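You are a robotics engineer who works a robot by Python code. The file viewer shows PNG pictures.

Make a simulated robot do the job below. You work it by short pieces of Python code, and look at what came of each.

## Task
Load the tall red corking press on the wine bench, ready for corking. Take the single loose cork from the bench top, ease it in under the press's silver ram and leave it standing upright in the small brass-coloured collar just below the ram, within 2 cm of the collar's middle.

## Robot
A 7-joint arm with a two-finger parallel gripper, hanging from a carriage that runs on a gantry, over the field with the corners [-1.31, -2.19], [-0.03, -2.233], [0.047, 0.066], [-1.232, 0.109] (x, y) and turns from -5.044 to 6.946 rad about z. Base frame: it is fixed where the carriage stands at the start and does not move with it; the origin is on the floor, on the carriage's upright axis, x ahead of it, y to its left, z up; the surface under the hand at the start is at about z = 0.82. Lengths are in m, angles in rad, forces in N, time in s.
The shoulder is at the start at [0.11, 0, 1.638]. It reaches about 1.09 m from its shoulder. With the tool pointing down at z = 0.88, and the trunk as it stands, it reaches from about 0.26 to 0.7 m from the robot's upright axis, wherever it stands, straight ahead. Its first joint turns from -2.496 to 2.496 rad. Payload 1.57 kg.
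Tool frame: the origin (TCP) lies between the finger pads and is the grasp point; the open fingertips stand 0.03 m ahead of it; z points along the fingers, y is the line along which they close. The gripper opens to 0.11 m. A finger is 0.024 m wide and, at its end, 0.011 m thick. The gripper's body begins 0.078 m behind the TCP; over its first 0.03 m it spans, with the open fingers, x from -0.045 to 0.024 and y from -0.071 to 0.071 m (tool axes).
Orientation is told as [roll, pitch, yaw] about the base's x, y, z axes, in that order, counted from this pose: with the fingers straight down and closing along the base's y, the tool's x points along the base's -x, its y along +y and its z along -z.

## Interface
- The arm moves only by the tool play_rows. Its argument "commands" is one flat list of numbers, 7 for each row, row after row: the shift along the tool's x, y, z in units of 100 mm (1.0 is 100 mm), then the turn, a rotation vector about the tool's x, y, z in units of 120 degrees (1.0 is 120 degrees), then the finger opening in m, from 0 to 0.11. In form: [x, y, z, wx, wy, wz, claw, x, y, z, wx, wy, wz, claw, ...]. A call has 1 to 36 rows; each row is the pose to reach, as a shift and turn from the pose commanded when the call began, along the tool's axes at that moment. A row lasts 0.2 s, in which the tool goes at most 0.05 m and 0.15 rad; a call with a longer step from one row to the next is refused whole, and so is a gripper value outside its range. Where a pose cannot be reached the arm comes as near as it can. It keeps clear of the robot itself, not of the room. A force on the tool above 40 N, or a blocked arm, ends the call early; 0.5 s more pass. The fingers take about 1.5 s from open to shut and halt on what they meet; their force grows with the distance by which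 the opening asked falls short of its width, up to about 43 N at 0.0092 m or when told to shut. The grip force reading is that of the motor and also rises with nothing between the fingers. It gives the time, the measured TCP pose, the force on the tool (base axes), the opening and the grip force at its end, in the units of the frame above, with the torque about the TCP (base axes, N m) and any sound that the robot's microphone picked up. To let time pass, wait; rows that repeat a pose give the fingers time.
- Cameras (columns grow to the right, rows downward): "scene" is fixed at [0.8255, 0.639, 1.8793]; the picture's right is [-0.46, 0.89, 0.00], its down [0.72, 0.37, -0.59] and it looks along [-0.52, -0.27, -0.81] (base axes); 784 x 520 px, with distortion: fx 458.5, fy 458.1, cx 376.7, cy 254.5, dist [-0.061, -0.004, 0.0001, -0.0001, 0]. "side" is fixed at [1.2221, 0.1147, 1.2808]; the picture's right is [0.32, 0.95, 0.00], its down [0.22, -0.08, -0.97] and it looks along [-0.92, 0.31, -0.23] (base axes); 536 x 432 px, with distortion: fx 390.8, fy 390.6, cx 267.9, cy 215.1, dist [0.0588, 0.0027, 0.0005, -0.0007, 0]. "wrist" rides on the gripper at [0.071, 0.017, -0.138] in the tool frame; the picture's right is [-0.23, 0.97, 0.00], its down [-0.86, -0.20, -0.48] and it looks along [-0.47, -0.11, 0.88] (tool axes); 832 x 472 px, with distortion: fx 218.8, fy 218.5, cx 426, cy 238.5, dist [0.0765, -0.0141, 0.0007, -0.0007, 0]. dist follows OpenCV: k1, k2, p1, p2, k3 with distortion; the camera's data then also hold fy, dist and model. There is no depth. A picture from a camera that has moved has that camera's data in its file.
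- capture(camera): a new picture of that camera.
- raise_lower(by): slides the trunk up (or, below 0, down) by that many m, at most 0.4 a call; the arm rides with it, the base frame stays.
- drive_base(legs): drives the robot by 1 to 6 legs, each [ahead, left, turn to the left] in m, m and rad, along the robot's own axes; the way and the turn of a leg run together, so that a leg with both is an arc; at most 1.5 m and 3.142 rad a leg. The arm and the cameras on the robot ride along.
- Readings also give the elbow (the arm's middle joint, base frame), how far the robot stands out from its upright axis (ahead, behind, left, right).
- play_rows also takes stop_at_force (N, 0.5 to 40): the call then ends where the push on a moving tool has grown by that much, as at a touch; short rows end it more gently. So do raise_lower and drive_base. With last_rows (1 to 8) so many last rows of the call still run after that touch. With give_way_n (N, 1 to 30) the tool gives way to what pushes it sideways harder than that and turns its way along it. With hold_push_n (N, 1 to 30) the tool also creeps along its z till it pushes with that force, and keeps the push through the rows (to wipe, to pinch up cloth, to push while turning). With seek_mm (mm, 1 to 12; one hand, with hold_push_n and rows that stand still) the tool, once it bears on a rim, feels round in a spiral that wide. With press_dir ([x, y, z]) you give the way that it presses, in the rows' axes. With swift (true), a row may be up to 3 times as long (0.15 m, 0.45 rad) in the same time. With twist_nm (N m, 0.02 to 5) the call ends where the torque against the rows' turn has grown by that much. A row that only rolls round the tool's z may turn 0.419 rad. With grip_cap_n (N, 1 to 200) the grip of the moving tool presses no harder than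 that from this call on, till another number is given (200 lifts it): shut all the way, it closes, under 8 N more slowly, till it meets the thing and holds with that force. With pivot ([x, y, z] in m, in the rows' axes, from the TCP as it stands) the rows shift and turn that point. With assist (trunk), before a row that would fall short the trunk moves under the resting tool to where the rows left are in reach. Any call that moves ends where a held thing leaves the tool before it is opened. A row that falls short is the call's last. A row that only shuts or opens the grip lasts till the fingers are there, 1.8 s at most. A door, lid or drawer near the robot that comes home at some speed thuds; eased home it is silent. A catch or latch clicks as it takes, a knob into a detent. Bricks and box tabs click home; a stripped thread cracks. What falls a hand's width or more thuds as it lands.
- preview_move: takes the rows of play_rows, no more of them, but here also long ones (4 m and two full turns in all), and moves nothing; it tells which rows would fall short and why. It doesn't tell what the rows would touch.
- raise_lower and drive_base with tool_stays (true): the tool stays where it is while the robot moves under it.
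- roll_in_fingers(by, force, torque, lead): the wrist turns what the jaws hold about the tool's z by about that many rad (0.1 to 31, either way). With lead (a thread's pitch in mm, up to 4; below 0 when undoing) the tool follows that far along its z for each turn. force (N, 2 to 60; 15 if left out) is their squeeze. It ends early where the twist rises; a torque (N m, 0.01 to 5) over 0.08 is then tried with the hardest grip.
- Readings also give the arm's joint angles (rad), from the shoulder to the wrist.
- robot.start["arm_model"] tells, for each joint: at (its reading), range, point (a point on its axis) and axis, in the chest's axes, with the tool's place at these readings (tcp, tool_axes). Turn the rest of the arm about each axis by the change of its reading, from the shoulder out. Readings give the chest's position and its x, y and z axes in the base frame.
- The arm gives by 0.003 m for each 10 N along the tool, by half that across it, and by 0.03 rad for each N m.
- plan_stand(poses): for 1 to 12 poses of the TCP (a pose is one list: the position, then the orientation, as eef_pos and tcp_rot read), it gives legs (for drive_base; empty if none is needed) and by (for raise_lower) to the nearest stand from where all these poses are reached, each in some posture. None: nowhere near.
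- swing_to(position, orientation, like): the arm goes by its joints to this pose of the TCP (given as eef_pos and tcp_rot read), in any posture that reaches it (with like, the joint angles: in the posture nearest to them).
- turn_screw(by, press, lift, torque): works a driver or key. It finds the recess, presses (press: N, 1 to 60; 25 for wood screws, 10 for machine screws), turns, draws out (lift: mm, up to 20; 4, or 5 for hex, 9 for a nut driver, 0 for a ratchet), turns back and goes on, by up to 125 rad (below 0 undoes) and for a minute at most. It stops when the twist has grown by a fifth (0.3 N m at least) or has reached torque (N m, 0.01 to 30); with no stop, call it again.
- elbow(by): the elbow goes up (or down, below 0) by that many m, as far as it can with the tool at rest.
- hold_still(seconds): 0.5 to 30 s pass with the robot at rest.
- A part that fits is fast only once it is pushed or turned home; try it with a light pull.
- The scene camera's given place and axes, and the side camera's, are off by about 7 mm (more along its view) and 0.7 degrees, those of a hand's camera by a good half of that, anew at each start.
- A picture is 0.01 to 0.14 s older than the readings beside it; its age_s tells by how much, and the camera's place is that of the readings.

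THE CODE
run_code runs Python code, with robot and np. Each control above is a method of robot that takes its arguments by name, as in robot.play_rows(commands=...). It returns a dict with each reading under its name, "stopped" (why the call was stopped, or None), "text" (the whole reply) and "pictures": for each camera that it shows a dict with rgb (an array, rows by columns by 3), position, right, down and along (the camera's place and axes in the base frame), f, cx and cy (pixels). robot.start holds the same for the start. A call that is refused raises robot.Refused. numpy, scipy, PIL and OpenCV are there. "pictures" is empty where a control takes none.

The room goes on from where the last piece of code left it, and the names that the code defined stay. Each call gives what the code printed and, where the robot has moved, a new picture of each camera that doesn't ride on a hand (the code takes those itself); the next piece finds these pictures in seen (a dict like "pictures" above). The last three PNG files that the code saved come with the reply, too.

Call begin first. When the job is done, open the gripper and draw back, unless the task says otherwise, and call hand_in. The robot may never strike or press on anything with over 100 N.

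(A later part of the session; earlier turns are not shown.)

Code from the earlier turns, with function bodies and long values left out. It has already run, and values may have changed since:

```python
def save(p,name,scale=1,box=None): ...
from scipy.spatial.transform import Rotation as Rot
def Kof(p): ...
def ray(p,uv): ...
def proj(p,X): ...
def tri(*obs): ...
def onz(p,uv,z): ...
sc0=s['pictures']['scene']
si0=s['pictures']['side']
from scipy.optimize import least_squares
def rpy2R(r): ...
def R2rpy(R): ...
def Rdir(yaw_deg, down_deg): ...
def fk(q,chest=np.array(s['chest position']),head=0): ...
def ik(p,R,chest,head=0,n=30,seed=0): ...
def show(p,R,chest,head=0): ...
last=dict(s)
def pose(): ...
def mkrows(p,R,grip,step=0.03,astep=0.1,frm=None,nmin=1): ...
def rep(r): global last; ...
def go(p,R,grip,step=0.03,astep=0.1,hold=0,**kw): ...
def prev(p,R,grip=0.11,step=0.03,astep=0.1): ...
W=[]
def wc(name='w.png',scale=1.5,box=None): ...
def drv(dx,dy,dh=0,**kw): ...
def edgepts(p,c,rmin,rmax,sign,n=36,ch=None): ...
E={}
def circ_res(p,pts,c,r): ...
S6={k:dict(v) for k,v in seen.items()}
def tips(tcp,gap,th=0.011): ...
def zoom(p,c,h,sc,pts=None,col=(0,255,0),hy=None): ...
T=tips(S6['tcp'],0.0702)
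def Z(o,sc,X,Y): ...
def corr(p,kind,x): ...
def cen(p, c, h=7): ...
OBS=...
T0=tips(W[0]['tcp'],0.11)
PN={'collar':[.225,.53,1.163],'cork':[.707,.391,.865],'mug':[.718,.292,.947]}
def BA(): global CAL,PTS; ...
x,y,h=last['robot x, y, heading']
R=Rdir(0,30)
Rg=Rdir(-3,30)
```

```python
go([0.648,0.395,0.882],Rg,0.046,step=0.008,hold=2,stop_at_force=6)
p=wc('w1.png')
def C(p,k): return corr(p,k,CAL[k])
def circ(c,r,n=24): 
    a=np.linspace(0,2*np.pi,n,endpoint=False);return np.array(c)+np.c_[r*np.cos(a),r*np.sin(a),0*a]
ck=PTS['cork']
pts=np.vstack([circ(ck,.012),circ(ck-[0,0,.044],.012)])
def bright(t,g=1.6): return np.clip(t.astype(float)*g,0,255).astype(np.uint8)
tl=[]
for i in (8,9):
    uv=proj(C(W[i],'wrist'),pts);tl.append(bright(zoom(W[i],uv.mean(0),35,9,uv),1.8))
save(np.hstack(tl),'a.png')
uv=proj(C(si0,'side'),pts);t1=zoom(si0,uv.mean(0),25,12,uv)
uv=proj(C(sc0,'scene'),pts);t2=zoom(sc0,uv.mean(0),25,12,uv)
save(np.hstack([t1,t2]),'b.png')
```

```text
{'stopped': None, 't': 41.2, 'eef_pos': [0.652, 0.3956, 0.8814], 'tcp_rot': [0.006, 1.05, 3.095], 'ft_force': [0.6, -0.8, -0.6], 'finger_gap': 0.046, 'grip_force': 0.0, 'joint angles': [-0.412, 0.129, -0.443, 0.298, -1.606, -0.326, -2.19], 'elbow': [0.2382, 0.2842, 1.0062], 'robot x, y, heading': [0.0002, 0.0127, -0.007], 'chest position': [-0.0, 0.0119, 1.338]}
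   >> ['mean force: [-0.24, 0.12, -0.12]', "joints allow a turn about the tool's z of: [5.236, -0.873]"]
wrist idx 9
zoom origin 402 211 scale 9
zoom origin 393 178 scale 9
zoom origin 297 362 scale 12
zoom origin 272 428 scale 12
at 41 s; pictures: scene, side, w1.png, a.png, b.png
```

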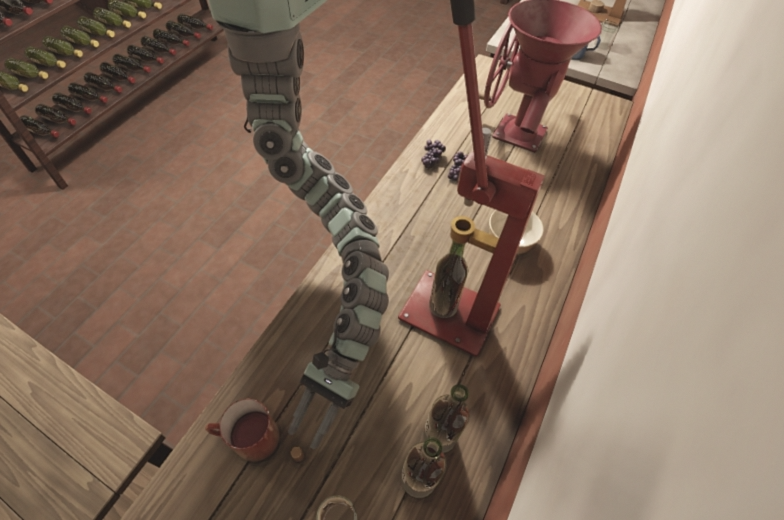

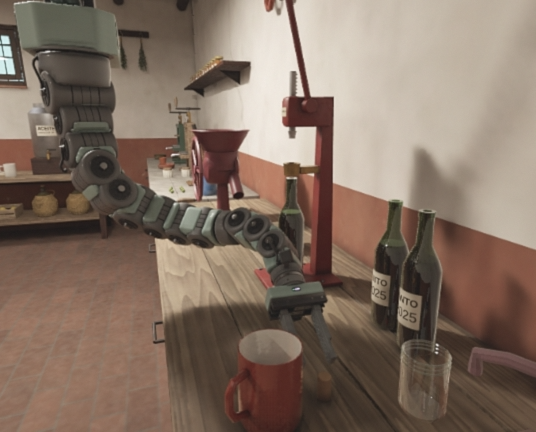

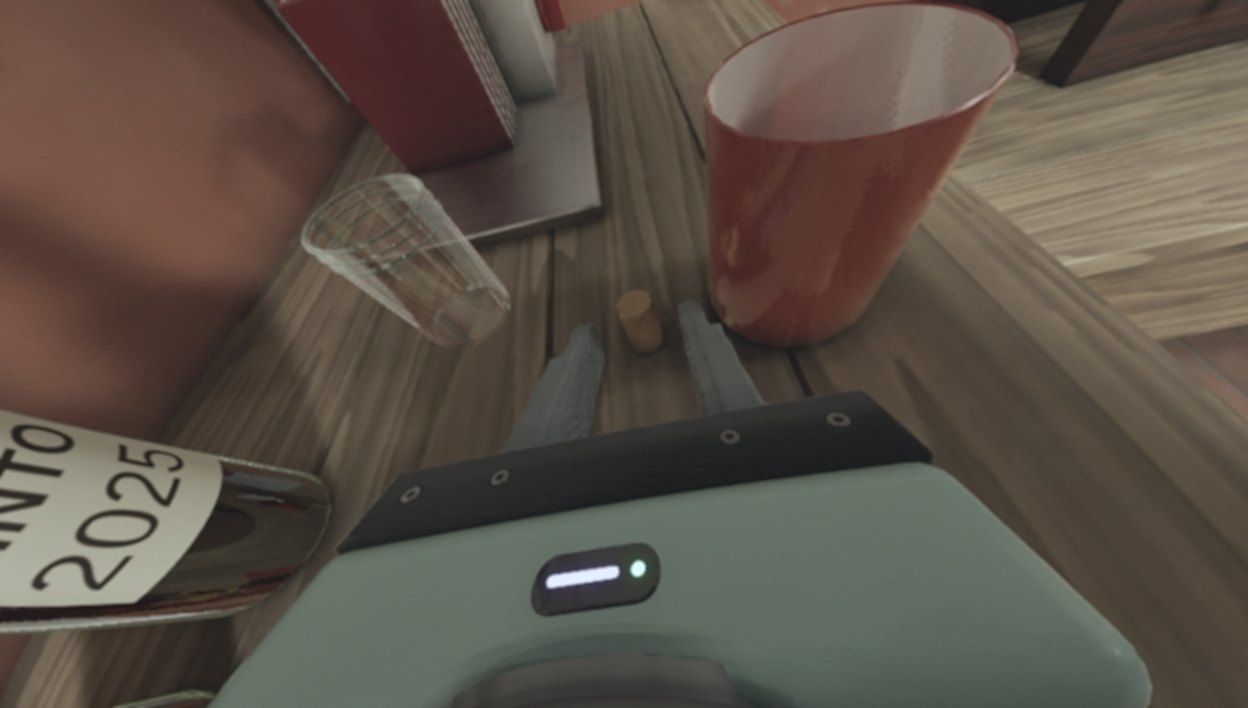

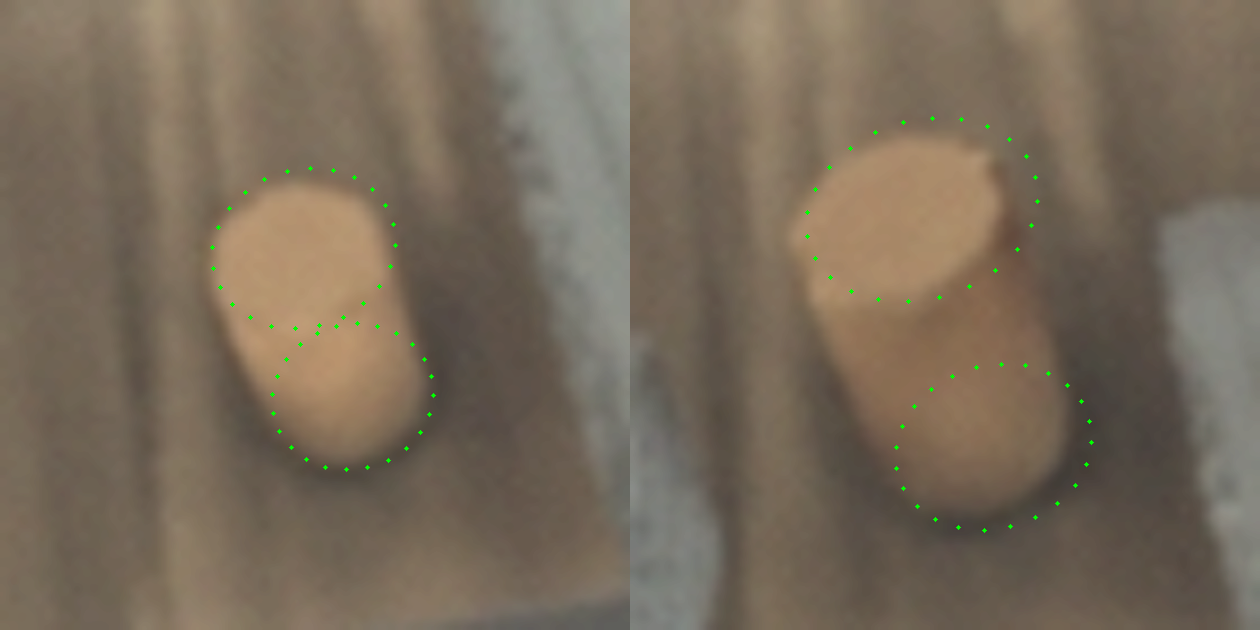

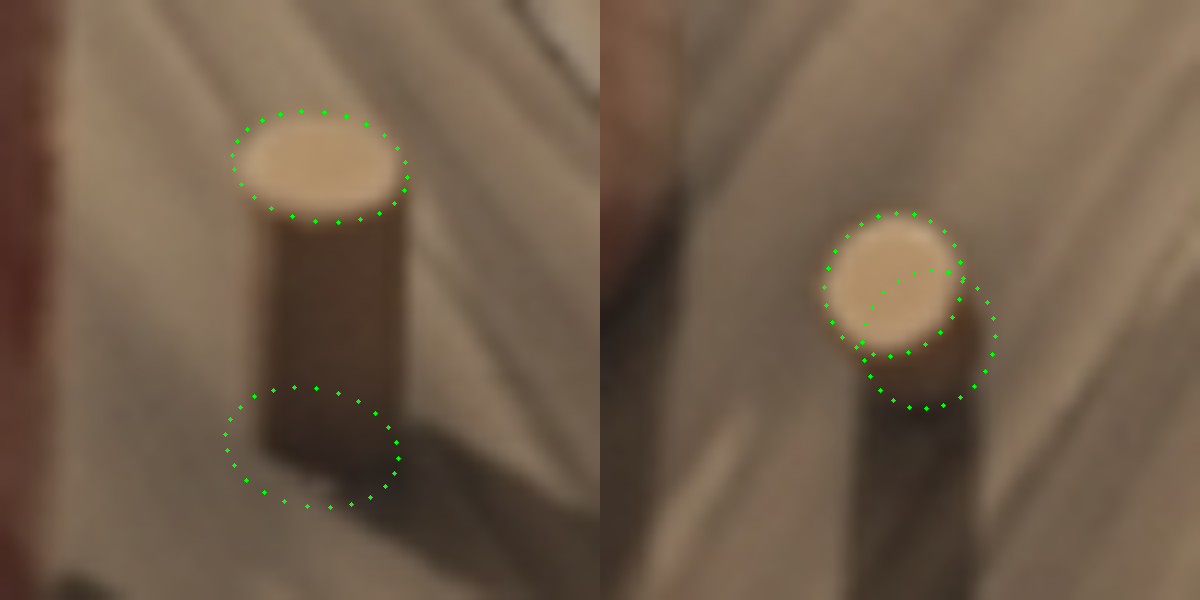

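```python
OBS+=[('wrist',W[8],'cork',Z((402,211),9,296,254),1.5),('wrist',W[9],'cork',Z((393,178),9,897-630,218),1.5)]
PN={k:list(v) for k,v in PTS.items()}
BA()
ck=PTS['cork'];G=ck-[0,0,0.0075]
pg=G-0.019*Rg[:,2];print(pg)
go(pg+[0,0,0.003],Rg,0.046,step=0.005,hold=2,stop_at_force=4)
go(pg,Rg,0.046,step=0.002,hold=2,stop_at_force=4)
p=wc('w1.png')
pts=np.vstack([circ(ck,.011),circ(ck-[0,0,.043],.011),tips(pose(),0.046)])
uv=proj(C(p,'wrist'),pts);save(bright(zoom(p,uv.mean(0),55,8,uv),1.8),'a.png')
q=robot.capture(camera='side')['pictures']['side'];uv=proj(C(q,'side'),pts);t1=zoom(q,uv.mean(0),35,9,uv)
q=robot.capture(camera='scene')['pictures']['scene'];uv=proj(C(q,'scene'),pts);t2=zoom(q,uv.mean(0),35,9,uv)
save(bright(np.hstack([t1,t2])),'b.png')
```

```text
wrist [ 1.472 -1.392 -2.428 -0.287 -5.173 -6.702]
scene [ 2.81   1.473  7.036 -2.421  5.584  2.637]
side [ 0.981  0.469  5.551 -5.252  4.571  0.472]
collar [ 223.993  530.396 1163.593] [0.458 0.658 0.754]
cork [703.221 393.798 863.486] [0.68  0.482 1.044]
mug [717.34  293.8   946.158] [1.014 0.838 1.544]
[('side', 'tip', [0.5, -0.0]), ('side', 'tip', [-0.0, 0.1]), ('side', 'tip', [-0.3, -0.1]), ('scene', 'tip', [0.8, -0.3]), ('scene', 'tip', [-0.4, 0.0]), ('wrist', 'tip', [0.2, -0.3]), ('wrist', 'tip', [-0.0, 0.8]), ('wrist', 'tip', [-1.7, -0.0]), ('side', 'collar', [-0.1, 0.2]), ('scene', 'collar', [-0.3, 0.4]), ('wrist', 'collar', [-0.5, 0.3]), ('wrist', 'collar', [-0.4, -0.2]), ('wrist', 'collar', [1.2, 0.1]), ('wrist', 'collar', [-0.0, -0.2]), ('scene', 'cork', [0.2, -0.2]), ('side', 'cork', [0.0, -0.1]), ('wrist', 'cork', [0.8, -0.2]), ('wrist', 'cork', [-0.2, -0.5]), ('wrist', 'cork', [-1.3, 0.2]), ('wrist', 'cork', [-1.0, 0.2]), ('wrist', 'cork', [0.6, -0.5]), ('scene', 'mug', [-0.3, 0.2]), ('side', 'mug',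 [-0.1, 0.1]), ('wrist', 'mug', [-0.2, 1.2]), ('wrist', 'mug', [0.4, 0.6]), ('wrist', 'mug', [-1.0, 2.3]), ('wrist', 'mug', [-0.8, 0.4]), ('wrist', 'mug', [0.4, -0.4]), ('wrist', 'cork', [-0.5, -0.0]), ('wrist', 'cork', [1.0, -0.1])]
[0.687 0.395 0.865]
{'stopped': None, 't': 43.5, 'eef_pos': [0.6857, 0.3964, 0.8696], 'tcp_rot': [0.006, 1.05, 3.095], 'ft_force': [-0.4, 0.0, 0.1], 'finger_gap': 0.046, 'grip_force': 0.0, 'joint angles': [-0.356, 0.161, -0.407, 0.258, -1.543, -0.323, -2.117], 'elbow': [0.2739, 0.2763, 1.0053], 'robot x, y, heading': [0.0003, 0.0127, -0.007], 'chest position': [0.0002, 0.0119, 1.338]}
   >> ['mean force: [-0.15, 0.31, 0.03]', "joints allow a turn about the tool's z of: [5.061, -1.047]"]
{'stopped': None, 't': 44.6, 'eef_pos': [0.6869, 0.3932, 0.8655], 'tcp_rot': [-0.01, 1.044, 3.074], 'ft_force': [0.3, -0.7, 0.1], 'finger_gap': 0.046, 'grip_force': 0.1, 'joint angles': [-0.354, 0.162, -0.401, 0.255, -1.536, -0.323, -2.1], 'elbow': [0.2755, 0.2792, 0.999], 'robot x, y, heading': [0.0002, 0.0127, -0.007], 'chest position': [0.0001, 0.0118, 1.338]}
   >> ['mean force: [-0.02, 0.28, -0.18]', "joints allow a turn about the tool's z of: [5.061, -1.047]"]
wrist idx 10
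zoom origin 371 178 scale 8
zoom origin 288 351 scale 9
zoom origin 261 418 scale 9
at 45 s; pictures: scene, side, w1.png, a.png, b.png
```

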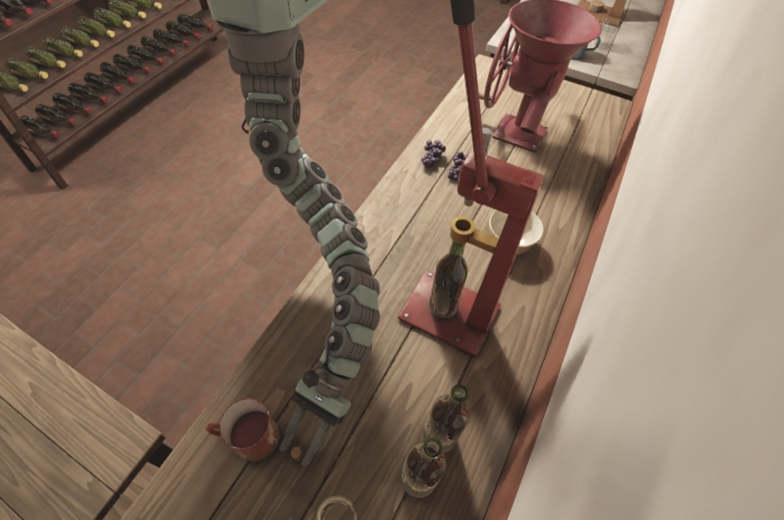

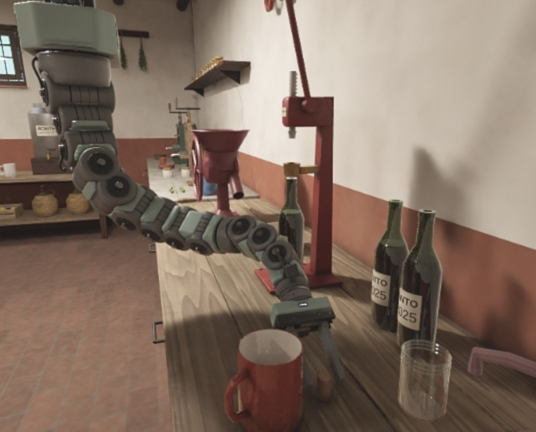

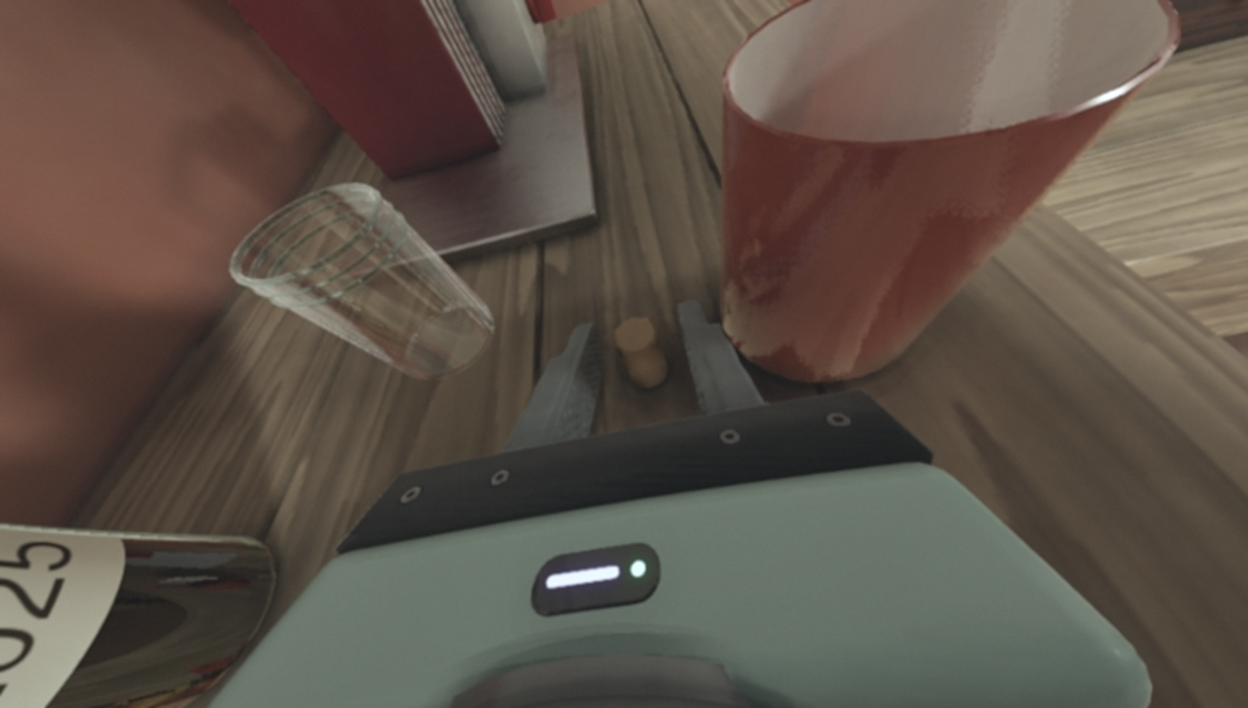

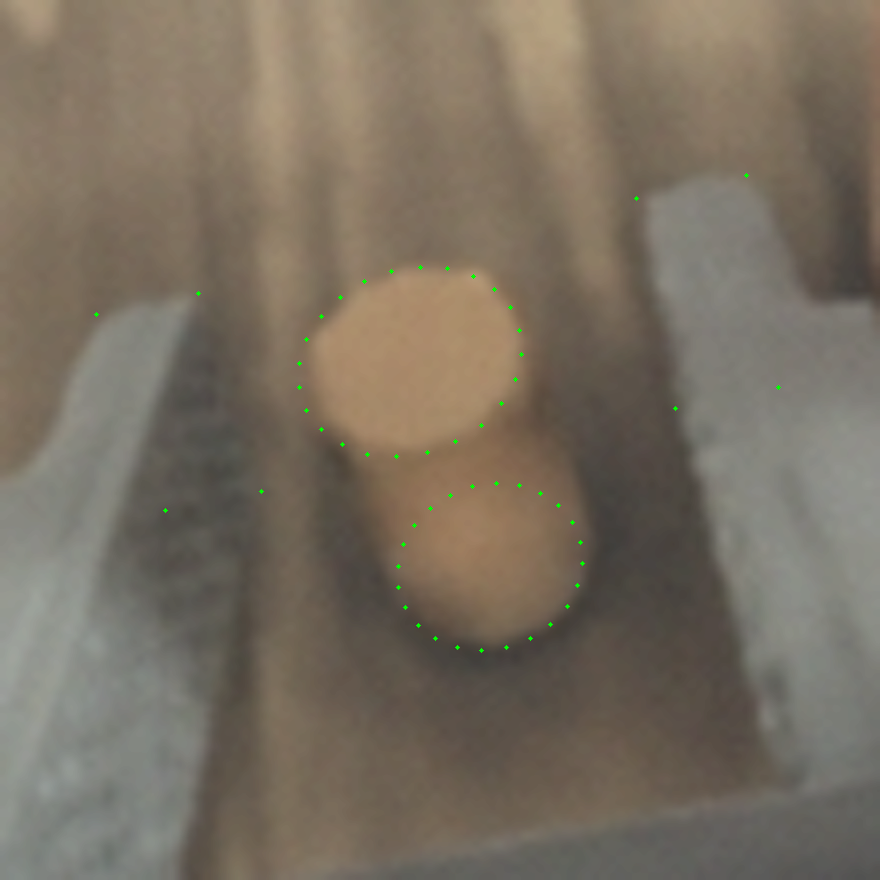

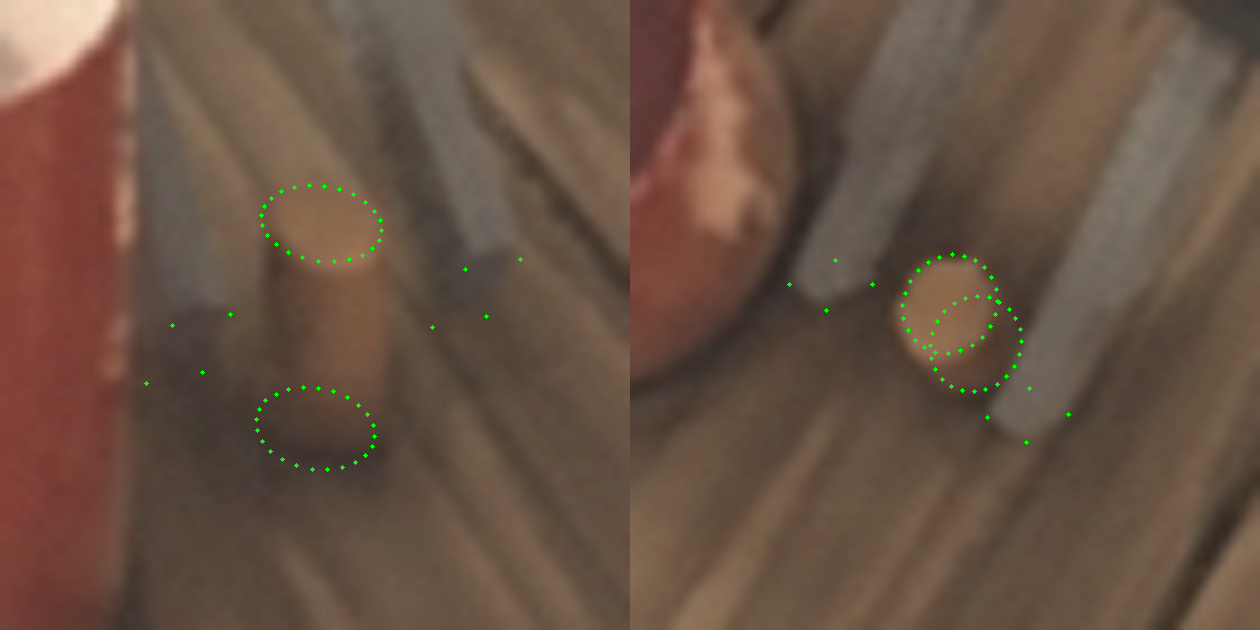

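```python
def rel(d,grip,step=0.002,hold=2,w=(0,0,0),**kw):
    p,R=pose();return go(p+np.array(d),Rot.from_rotvec(w).as_matrix()@R,grip,step=step,hold=hold,**kw)
rel([0.0005,0.0005,-0.001],0.046)
rep(robot.play_rows(commands=[0,0,0,0,0,0,0.034, 0,0,0,0,0,0,0.028]+[0,0,0,0,0,0,0.0]*5,grip_cap_n=18))
Pg=pose();wc('w1.png')
rel([0,0,0.03],0.0,step=0.005)
p=wc('w1.png')
Rin=Pg[1].T;ck_t=Rin@(ck-Pg[0]);ax_t=Rin@np.array([0,0,1.]);print(ck_t,ax_t)
def corkpts(tcp,L=.043,r=.011):
    P,R=tcp;a=ax_t;e1=np.cross(a,[0,1,0]);e1/=np.linalg.norm(e1);e2=np.cross(a,e1)
    an=np.linspace(0,2*np.pi,20,endpoint=False);ring=r*(np.outer(np.cos(an),e1)+np.outer(np.sin(an),e2))
    return np.vstack([ck_t+ring,ck_t-a*L+ring])@R.T+P
tl=[]
for i in(-2,-1):
    uv=proj(C(W[i],'wrist'),corkpts(W[i]['tcp']));tl.append(bright(zoom(W[i],uv.mean(0),35,9,uv),1.8))
save(np.hstack(tl),'a.png')
def fixedviews(extra=None,name='b.png',h=35,sc=9,g=1.4):
    pts=corkpts(pose());tl=[];out={}
    if extra is not None: pts=np.vstack([pts,extra])
    for k in('side','scene'):
        q=robot.capture(camera=k)['pictures'][k];out[k]=q;uv=proj(C(q,k),pts);tl.append(zoom(q,uv.mean(0),h,sc,uv))
    save(bright(np.hstack(tl),g),name);return out
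fixedviews();
```

```text
{'stopped': None, 't': 46.0, 'eef_pos': [0.688, 0.3937, 0.8636], 'tcp_rot': [-0.011, 1.046, 3.073], 'ft_force': [-0.1, -0.2, -0.1], 'finger_gap': 0.046, 'grip_force': 0.1, 'joint angles': [-0.354, 0.164, -0.4, 0.253, -1.534, -0.323, -2.091], 'elbow': [0.2783, 0.2775, 1.0024], 'robot x, y, heading': [0.0003, 0.0127, -0.007], 'chest position': [0.0001, 0.0119, 1.338]}
   >> ['mean force: [0.01, 0.09, -0.16]', "joints allow a turn about the tool's z of: [5.061, -1.222]"]
{'stopped': None, 't': 48.5, 'eef_pos': [0.6889, 0.3942, 0.8633], 'tcp_rot': [-0.009, 1.045, 3.073], 'ft_force': [-0.1, -0.6, -0.6], 'finger_gap': 0.0226, 'grip_force': 15.2, 'joint angles': [-0.353, 0.164, -0.4, 0.253, -1.534, -0.323, -2.094], 'elbow': [0.2805, 0.2776, 1.0039], 'robot x, y, heading': [0.0002, 0.0127, -0.007], 'chest position': [0.0001, 0.0119, 1.338]}
   >> ['mean force: [0.09, 0.05, 0.01]', "joints allow a turn about the tool's z of: [5.061, -1.222]"]
wrist idx 11
{'stopped': None, 't': 50.4, 'eef_pos': [0.6868, 0.3937, 0.8951], 'tcp_rot': [-0.009, 1.045, 3.073], 'ft_force': [-0.2, -1.0, 0.1], 'finger_gap': 0.0226, 'grip_force': 15.1, 'joint angles': [-0.347, 0.161, -0.433, 0.274, -1.539, -0.332, -2.192], 'elbow': [0.2738, 0.2834, 1.0179], 'robot x, y, heading': [0.0002, 0.0126, -0.007], 'chest position': [-0.0, 0.0118, 1.338]}
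   >> ['mean force: [-0.3, 0.23, -0.19]', "joints allow a turn about the tool's z of: [5.236, -0.873]"]
wrist idx 12
[ 0.007 -0.     0.012] [ 0.865 -0.005 -0.502]
zoom origin 392 199 scale 9
zoom origin 393 200 scale 9
zoom origin 287 334 scale 9
zoom origin 260 414 scale 9
at 50 s; pictures: scene, side, w1.png, a.png, b.png
```

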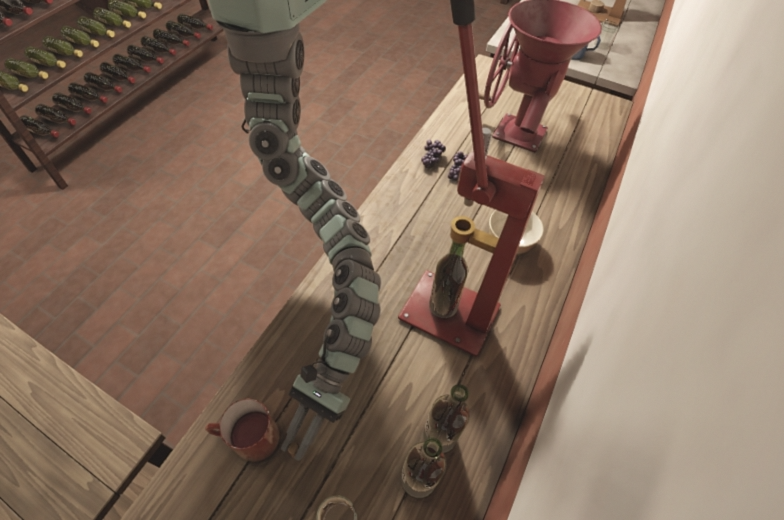

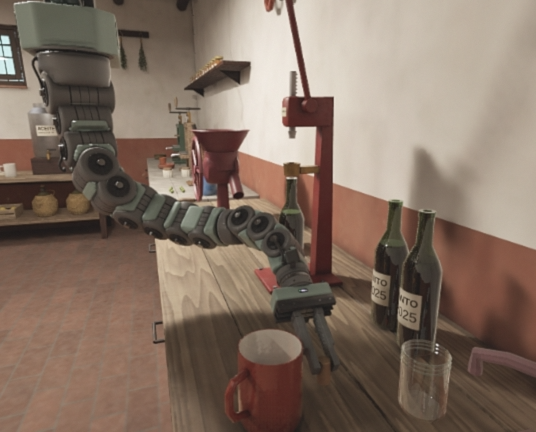

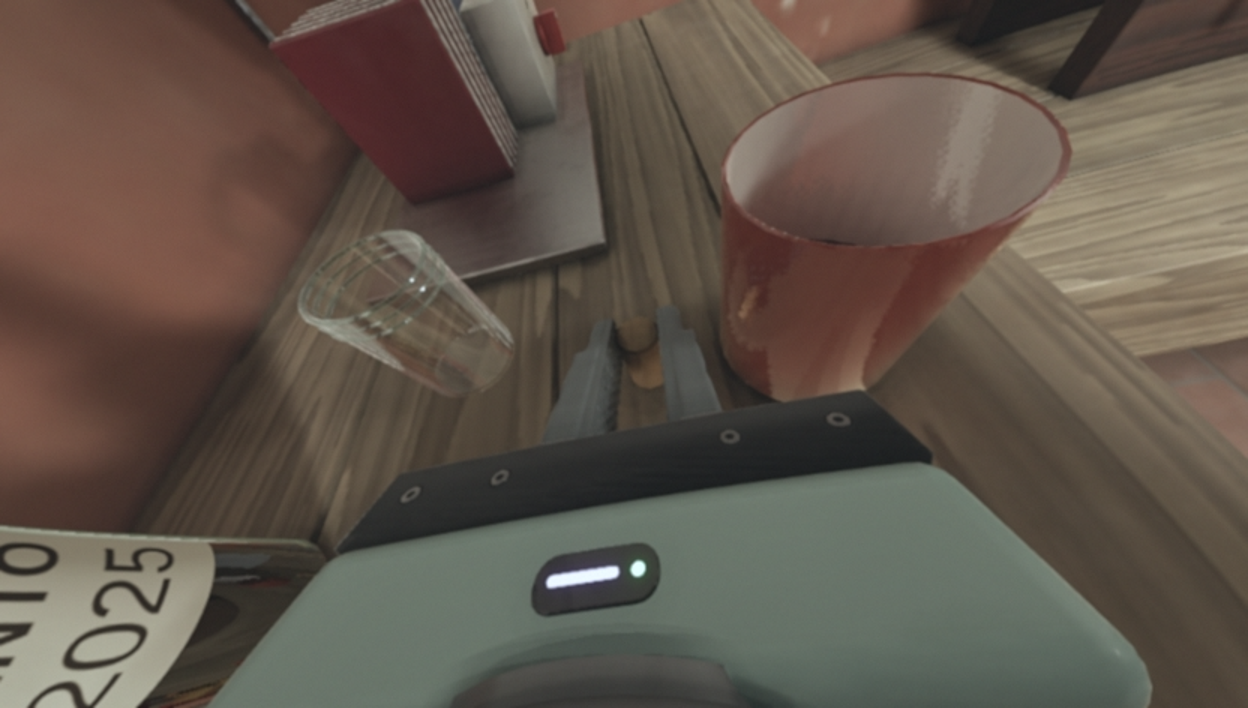

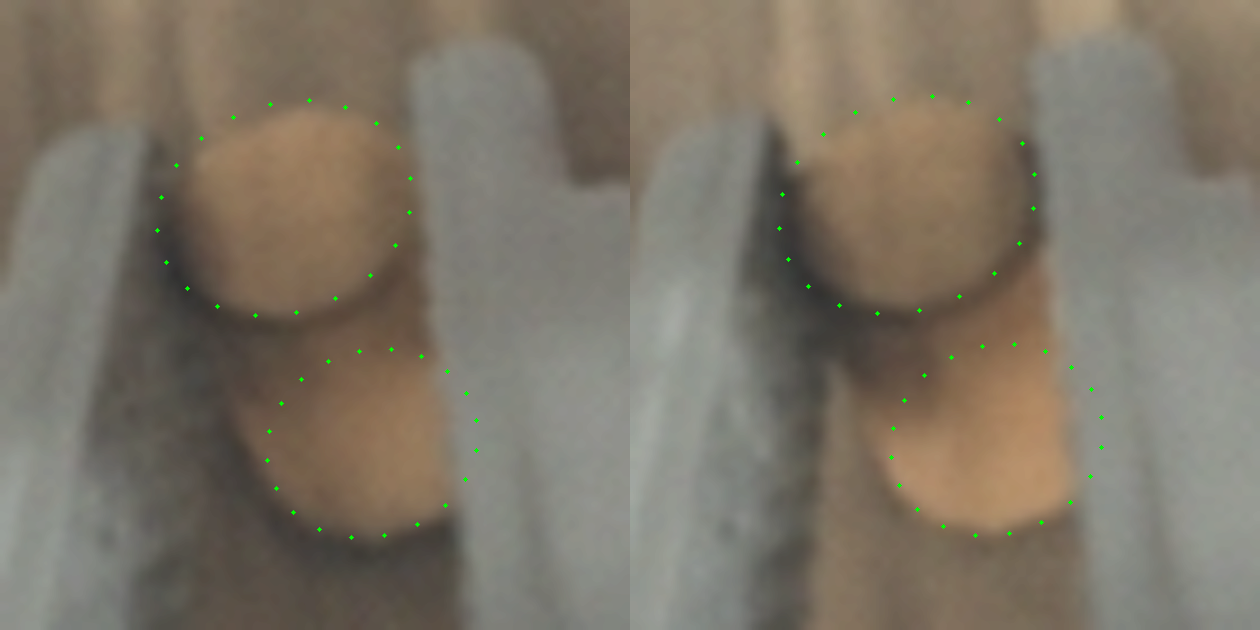

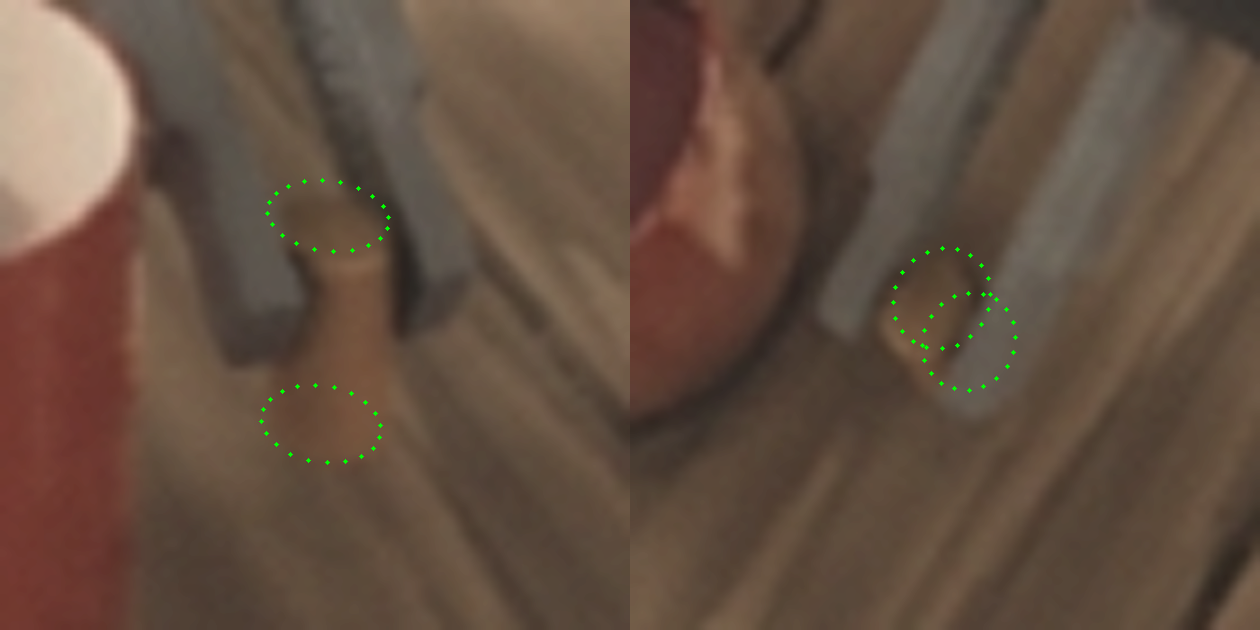

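```python
Rg2=pose()[1]
go([0.69,0.393,1.0],Rg2,0.0,step=0.015)
go([0.725,0.34,1.07],Rg2,0.0,step=0.015)
rep(robot.raise_lower(by=float(1.517-last['chest position'][2])))
x,y,h=last['robot x, y, heading']
drv(0.0-x,-0.50-y)
drv(0,0,0.95-last['robot x, y, heading'][2])
x,y,h=last['robot x, y, heading']
drv(0.005-x,-0.36-y)
wc('w1.png')
fixedviews(h=45,sc=7,g=1.1);
```

```text
{'stopped': None, 't': 52.4, 'eef_pos': [0.6918, 0.3924, 0.9985], 'tcp_rot': [-0.009, 1.04, 3.077], 'ft_force': [0.0, 0.7, 0.5], 'finger_gap': 0.0226, 'grip_force': 14.7, 'joint angles': [-0.344, 0.183, -0.525, 0.321, -1.559, -0.372, -2.456], 'elbow': [0.2727, 0.304, 1.0768], 'robot x, y, heading': [0.0002, 0.0127, -0.007], 'chest position': [-0.0, 0.0118, 1.338]}
   >> ["joints allow a turn about the tool's z of: [5.411, -0.524]"]
{'stopped': None, 't': 54.1, 'eef_pos': [0.7233, 0.3387, 1.071], 'tcp_rot': [0.003, 1.045, 3.078], 'ft_force': [-0.3, 0.7, -0.8], 'finger_gap': 0.0226, 'grip_force': 14.0, 'joint angles': [-0.257, 0.201, -0.59, 0.361, -1.531, -0.386, -2.724], 'elbow': [0.2987, 0.2931, 1.1204], 'robot x, y, heading': [0.0003, 0.0127, -0.007], 'chest position': [0.0001, 0.0119, 1.338]}
   >> ["joints allow a turn about the tool's z of: [5.76, -0.175]"]
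{'stopped': None, 't': 55.7, 'eef_pos': [0.7242, 0.339, 1.0755], 'tcp_rot': [0.0, 1.048, 3.079], 'ft_force': [0.6, 0.4, -0.1], 'finger_gap': 0.0226, 'grip_force': 14.9, 'joint angles': [-0.304, 0.213, -0.564, 0.377, -1.484, -0.401, -2.768], 'elbow': [0.303, 0.2977, 1.114], 'robot x, y, heading': [0.0002, 0.0127, -0.007], 'chest position': [0.0003, 0.0115, 1.3282]}
   >> ['out of reach, approached as far as the arm can: row 1']
{'stopped': None, 't': 58.8, 'eef_pos': [0.7238, -0.1734, 1.0758], 'tcp_rot': [0.0, 1.048, 3.078], 'ft_force': [-1.1, 0.6, -1.0], 'finger_gap': 0.0226, 'grip_force': 15.2, 'joint angles': [-0.304, 0.213, -0.564, 0.377, -1.484, -0.401, -2.766], 'elbow': [0.3037, -0.2163, 1.1176], 'robot x, y, heading': [0.0032, -0.5005, -0.001], 'chest position': [0.002, -0.4998, 1.3277]}
{'stopped': None, 't': 61.7, 'eef_pos': [0.1675, 0.2763, 1.0758], 'tcp_rot': [0.001, 1.048, -2.269], 'ft_force': [0.3, -0.1, -0.3], 'finger_gap': 0.0224, 'grip_force': 15.7, 'joint angles': [-0.304, 0.213, -0.562, 0.377, -1.484, -0.401, -2.766], 'elbow': [-0.0488, -0.0891, 1.1174], 'robot x, y, heading': [0.003, -0.5011, 0.93], 'chest position': [0.002, -0.4997, 1.3277]}
{'stopped': None, 't': 63.2, 'eef_pos': [0.1744, 0.4156, 1.0765], 'tcp_rot': [0.001, 1.048, -2.274], 'ft_force': [-0.1, 0.8, -0.5], 'finger_gap': 0.0224, 'grip_force': 15.9, 'joint angles': [-0.305, 0.213, -0.562, 0.377, -1.484, -0.401, -2.766], 'elbow': [-0.0454, 0.0534, 1.1176], 'robot x, y, heading': [-0.0017, -0.3617, 0.922], 'chest position': [0.0035, -0.3598, 1.3286]}
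wrist idx 13
zoom origin 206 156 scale 7
zoom origin 374 181 scale 7
at 63 s; pictures: scene, side, w1.png, b.png
```

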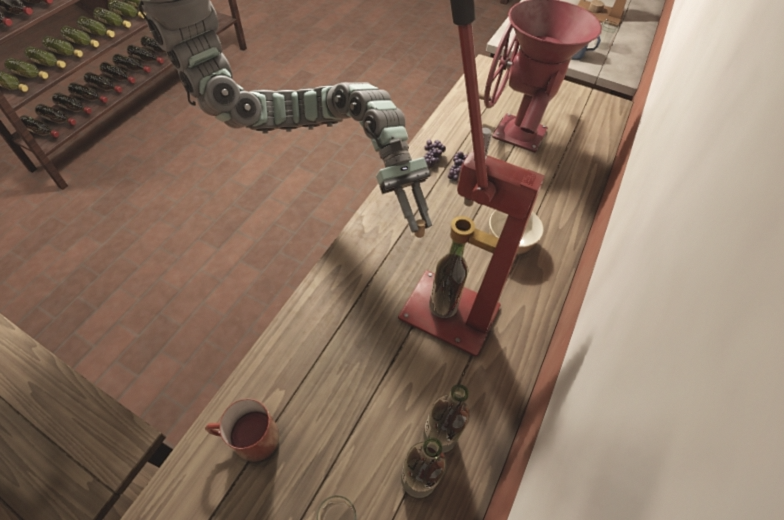

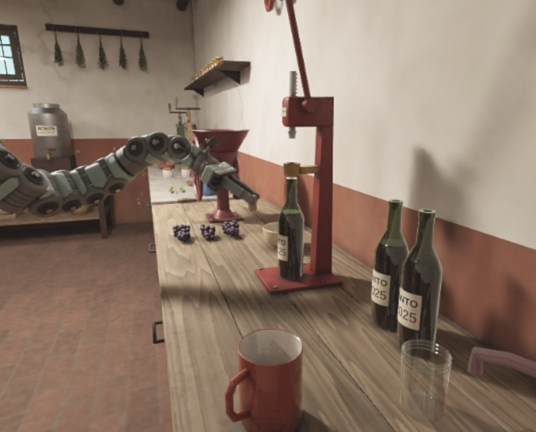

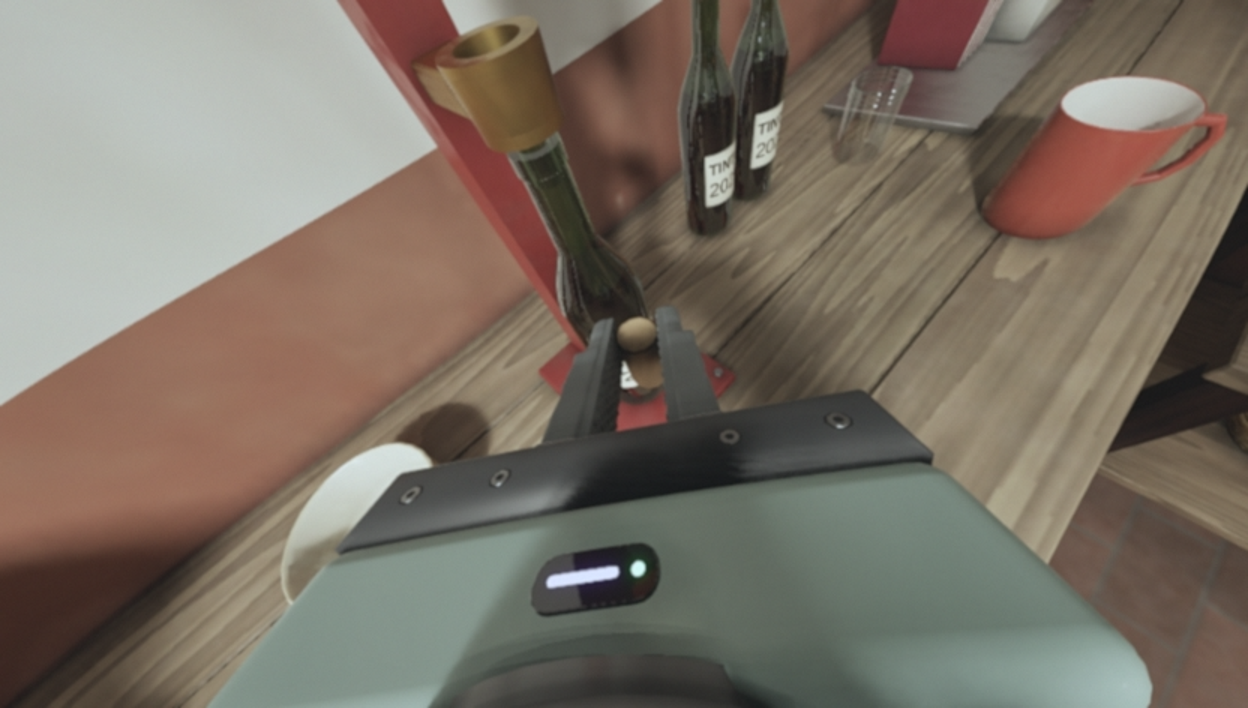

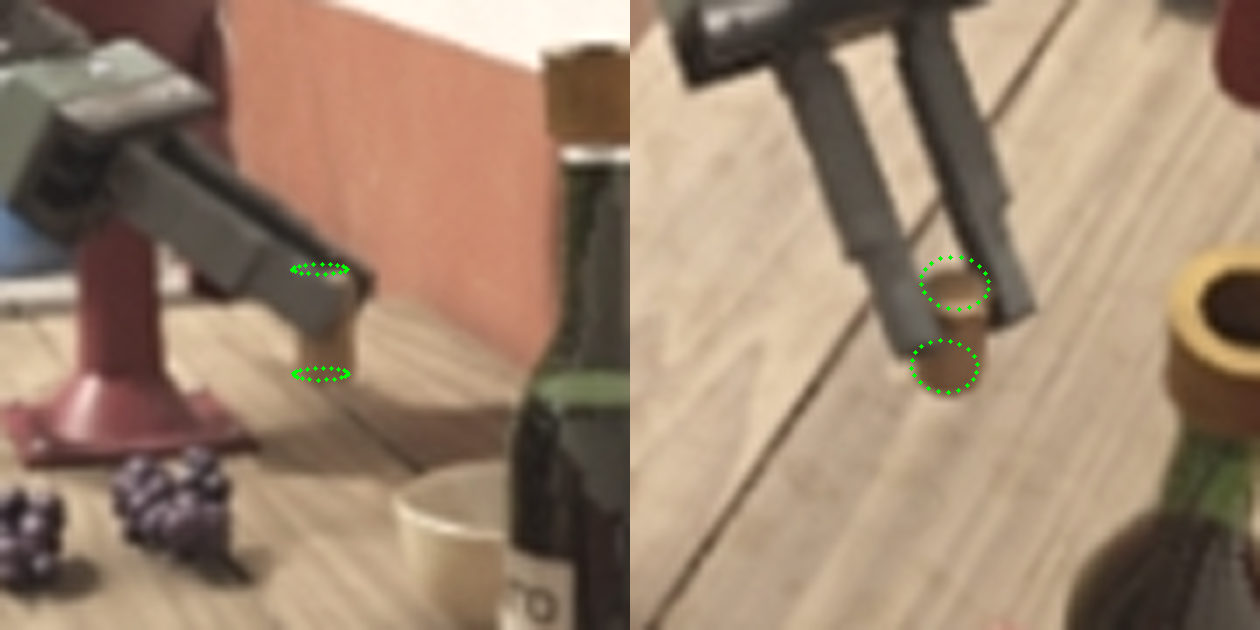

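```python
print(last['trunk travel left (down, up)'])
drv(0,-0.04)
rep(robot.raise_lower(by=0.08))
print(last['trunk travel left (down, up)'])
```

```text
[-0.267, 0.328]
{'stopped': None, 't': 64.3, 'eef_pos': [0.1754, 0.3757, 1.0751], 'tcp_rot': [0.001, 1.048, -2.274], 'ft_force': [0.2, 0.2, 0.4], 'finger_gap': 0.0224, 'grip_force': 15.8, 'joint angles': [-0.305, 0.213, -0.562, 0.377, -1.484, -0.403, -2.766], 'elbow': [-0.0448, 0.0124, 1.1177], 'robot x, y, heading': [0.0038, -0.4002, 0.924], 'chest position': [0.0037, -0.3991, 1.327]}
{'stopped': None, 't': 65.8, 'eef_pos': [0.1749, 0.3756, 1.155], 'tcp_rot': [0.001, 1.048, -2.274], 'ft_force': [-0.2, -0.4, -0.2], 'finger_gap': 0.0224, 'grip_force': 16.1, 'joint angles': [-0.309, 0.215, -0.56, 0.377, -1.48, -0.403, -2.768], 'elbow': [-0.045, 0.0134, 1.194], 'robot x, y, heading': [0.0038, -0.4004, 0.924], 'chest position': [0.004, -0.4006, 1.4071]}
[-0.347, 0.248]
at 66 s; pictures: scene, side
```

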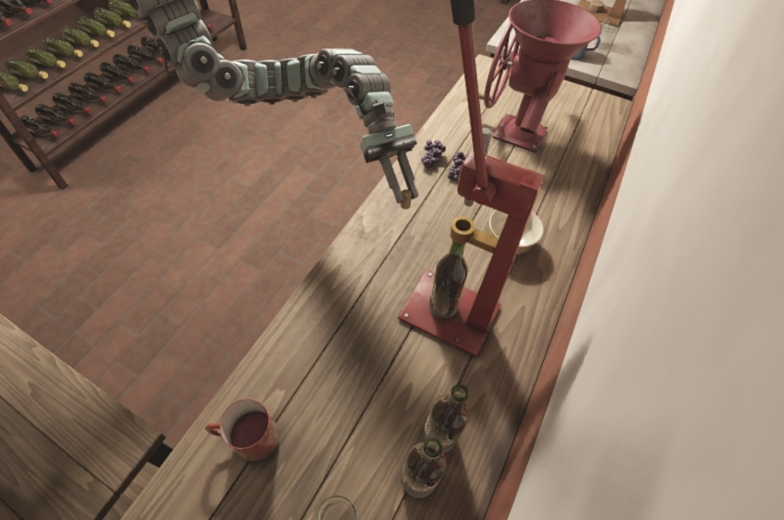

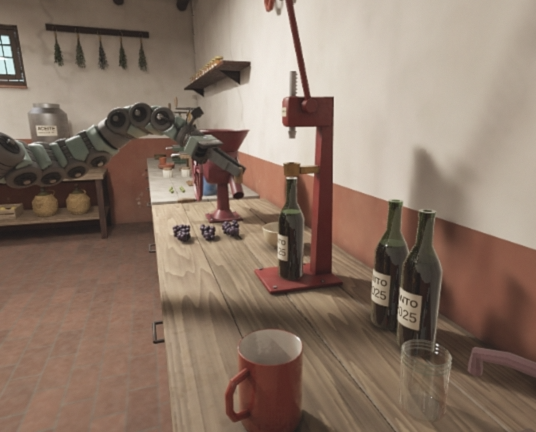

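```python
r=rep(robot.raise_lower(by=0.11))
assert last['chest position'][2]>1.5
drv(0,0.04)
Rp=rpy2R([-0.009,1.045,-2.274])
col=PTS['collar'].copy();L=0.043
def tcp_for(bottom,R=Rp): return np.array(bottom)-R@(ck_t-ax_t*L)
u=Rp[:,2].copy();u[2]=0;u/=np.linalg.norm(u)
pin=tcp_for(col+[0,0,0.007]);print(pin,u)
prev(pin-0.07*u,Rp,0.0);prev(pin-[0,0,.03],Rp,0.0)
go(pin-0.07*u,Rp,0.0,step=0.01,hold=2,stop_at_force=5)
p=wc('w1.png')
F=fixedviews(circ(col,.0155),h=45,sc=7,g=1.1)
q=F['side'];save(zoom(q,(283,150),35,13),'a.png')
```

```text
{'stopped': None, 't': 67.6, 'eef_pos': [0.1746, 0.3753, 1.2651], 'tcp_rot': [0.001, 1.048, -2.274], 'ft_force': [0.6, -1.2, -0.5], 'finger_gap': 0.0224, 'grip_force': 15.9, 'joint angles': [-0.304, 0.213, -0.564, 0.377, -1.484, -0.403, -2.768], 'elbow': [-0.045, 0.0097, 1.303], 'robot x, y, heading': [0.0038, -0.4003, 0.924], 'chest position': [0.0045, -0.3997, 1.5179]}
{'stopped': None, 't': 68.7, 'eef_pos': [0.1758, 0.416, 1.2666], 'tcp_rot': [0.001, 1.048, -2.274], 'ft_force': [0.4, -0.7, -0.5], 'finger_gap': 0.0224, 'grip_force': 15.9, 'joint angles': [-0.304, 0.215, -0.564, 0.377, -1.484, -0.403, -2.768], 'elbow': [-0.0428, 0.0527, 1.3063], 'robot x, y, heading': [0.0039, -0.3607, 0.923], 'chest position': [0.0045, -0.3594, 1.5179]}
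[0.215 0.519 1.213] [0.639 0.769 0.   ]
every row is in reach
every row is in reach
{'stopped': None, 't': 72.2, 'eef_pos': [0.1722, 0.4658, 1.2132], 'tcp_rot': [-0.005, 1.045, -2.27], 'ft_force': [0.4, -0.1, -0.3], 'finger_gap': 0.0224, 'grip_force': 15.3, 'joint angles': [-0.232, 0.243, -0.483, 0.293, -1.358, -0.387, -2.512], 'elbow': [-0.0097, 0.0801, 1.2828], 'robot x, y, heading': [0.0039, -0.3606, 0.923], 'chest position': [0.0045, -0.3592, 1.5179]}
   >> ['mean force: [-0.17, 0.18, -0.13]', "joints allow a turn about the tool's z of: [5.411, -0.524]"]
wrist idx 14
zoom origin 231 111 scale 7
zoom origin 408 159 scale 7
zoom origin 248 115 scale 13
at 72 s; pictures: scene, side, w1.png, b.png, a.png
```

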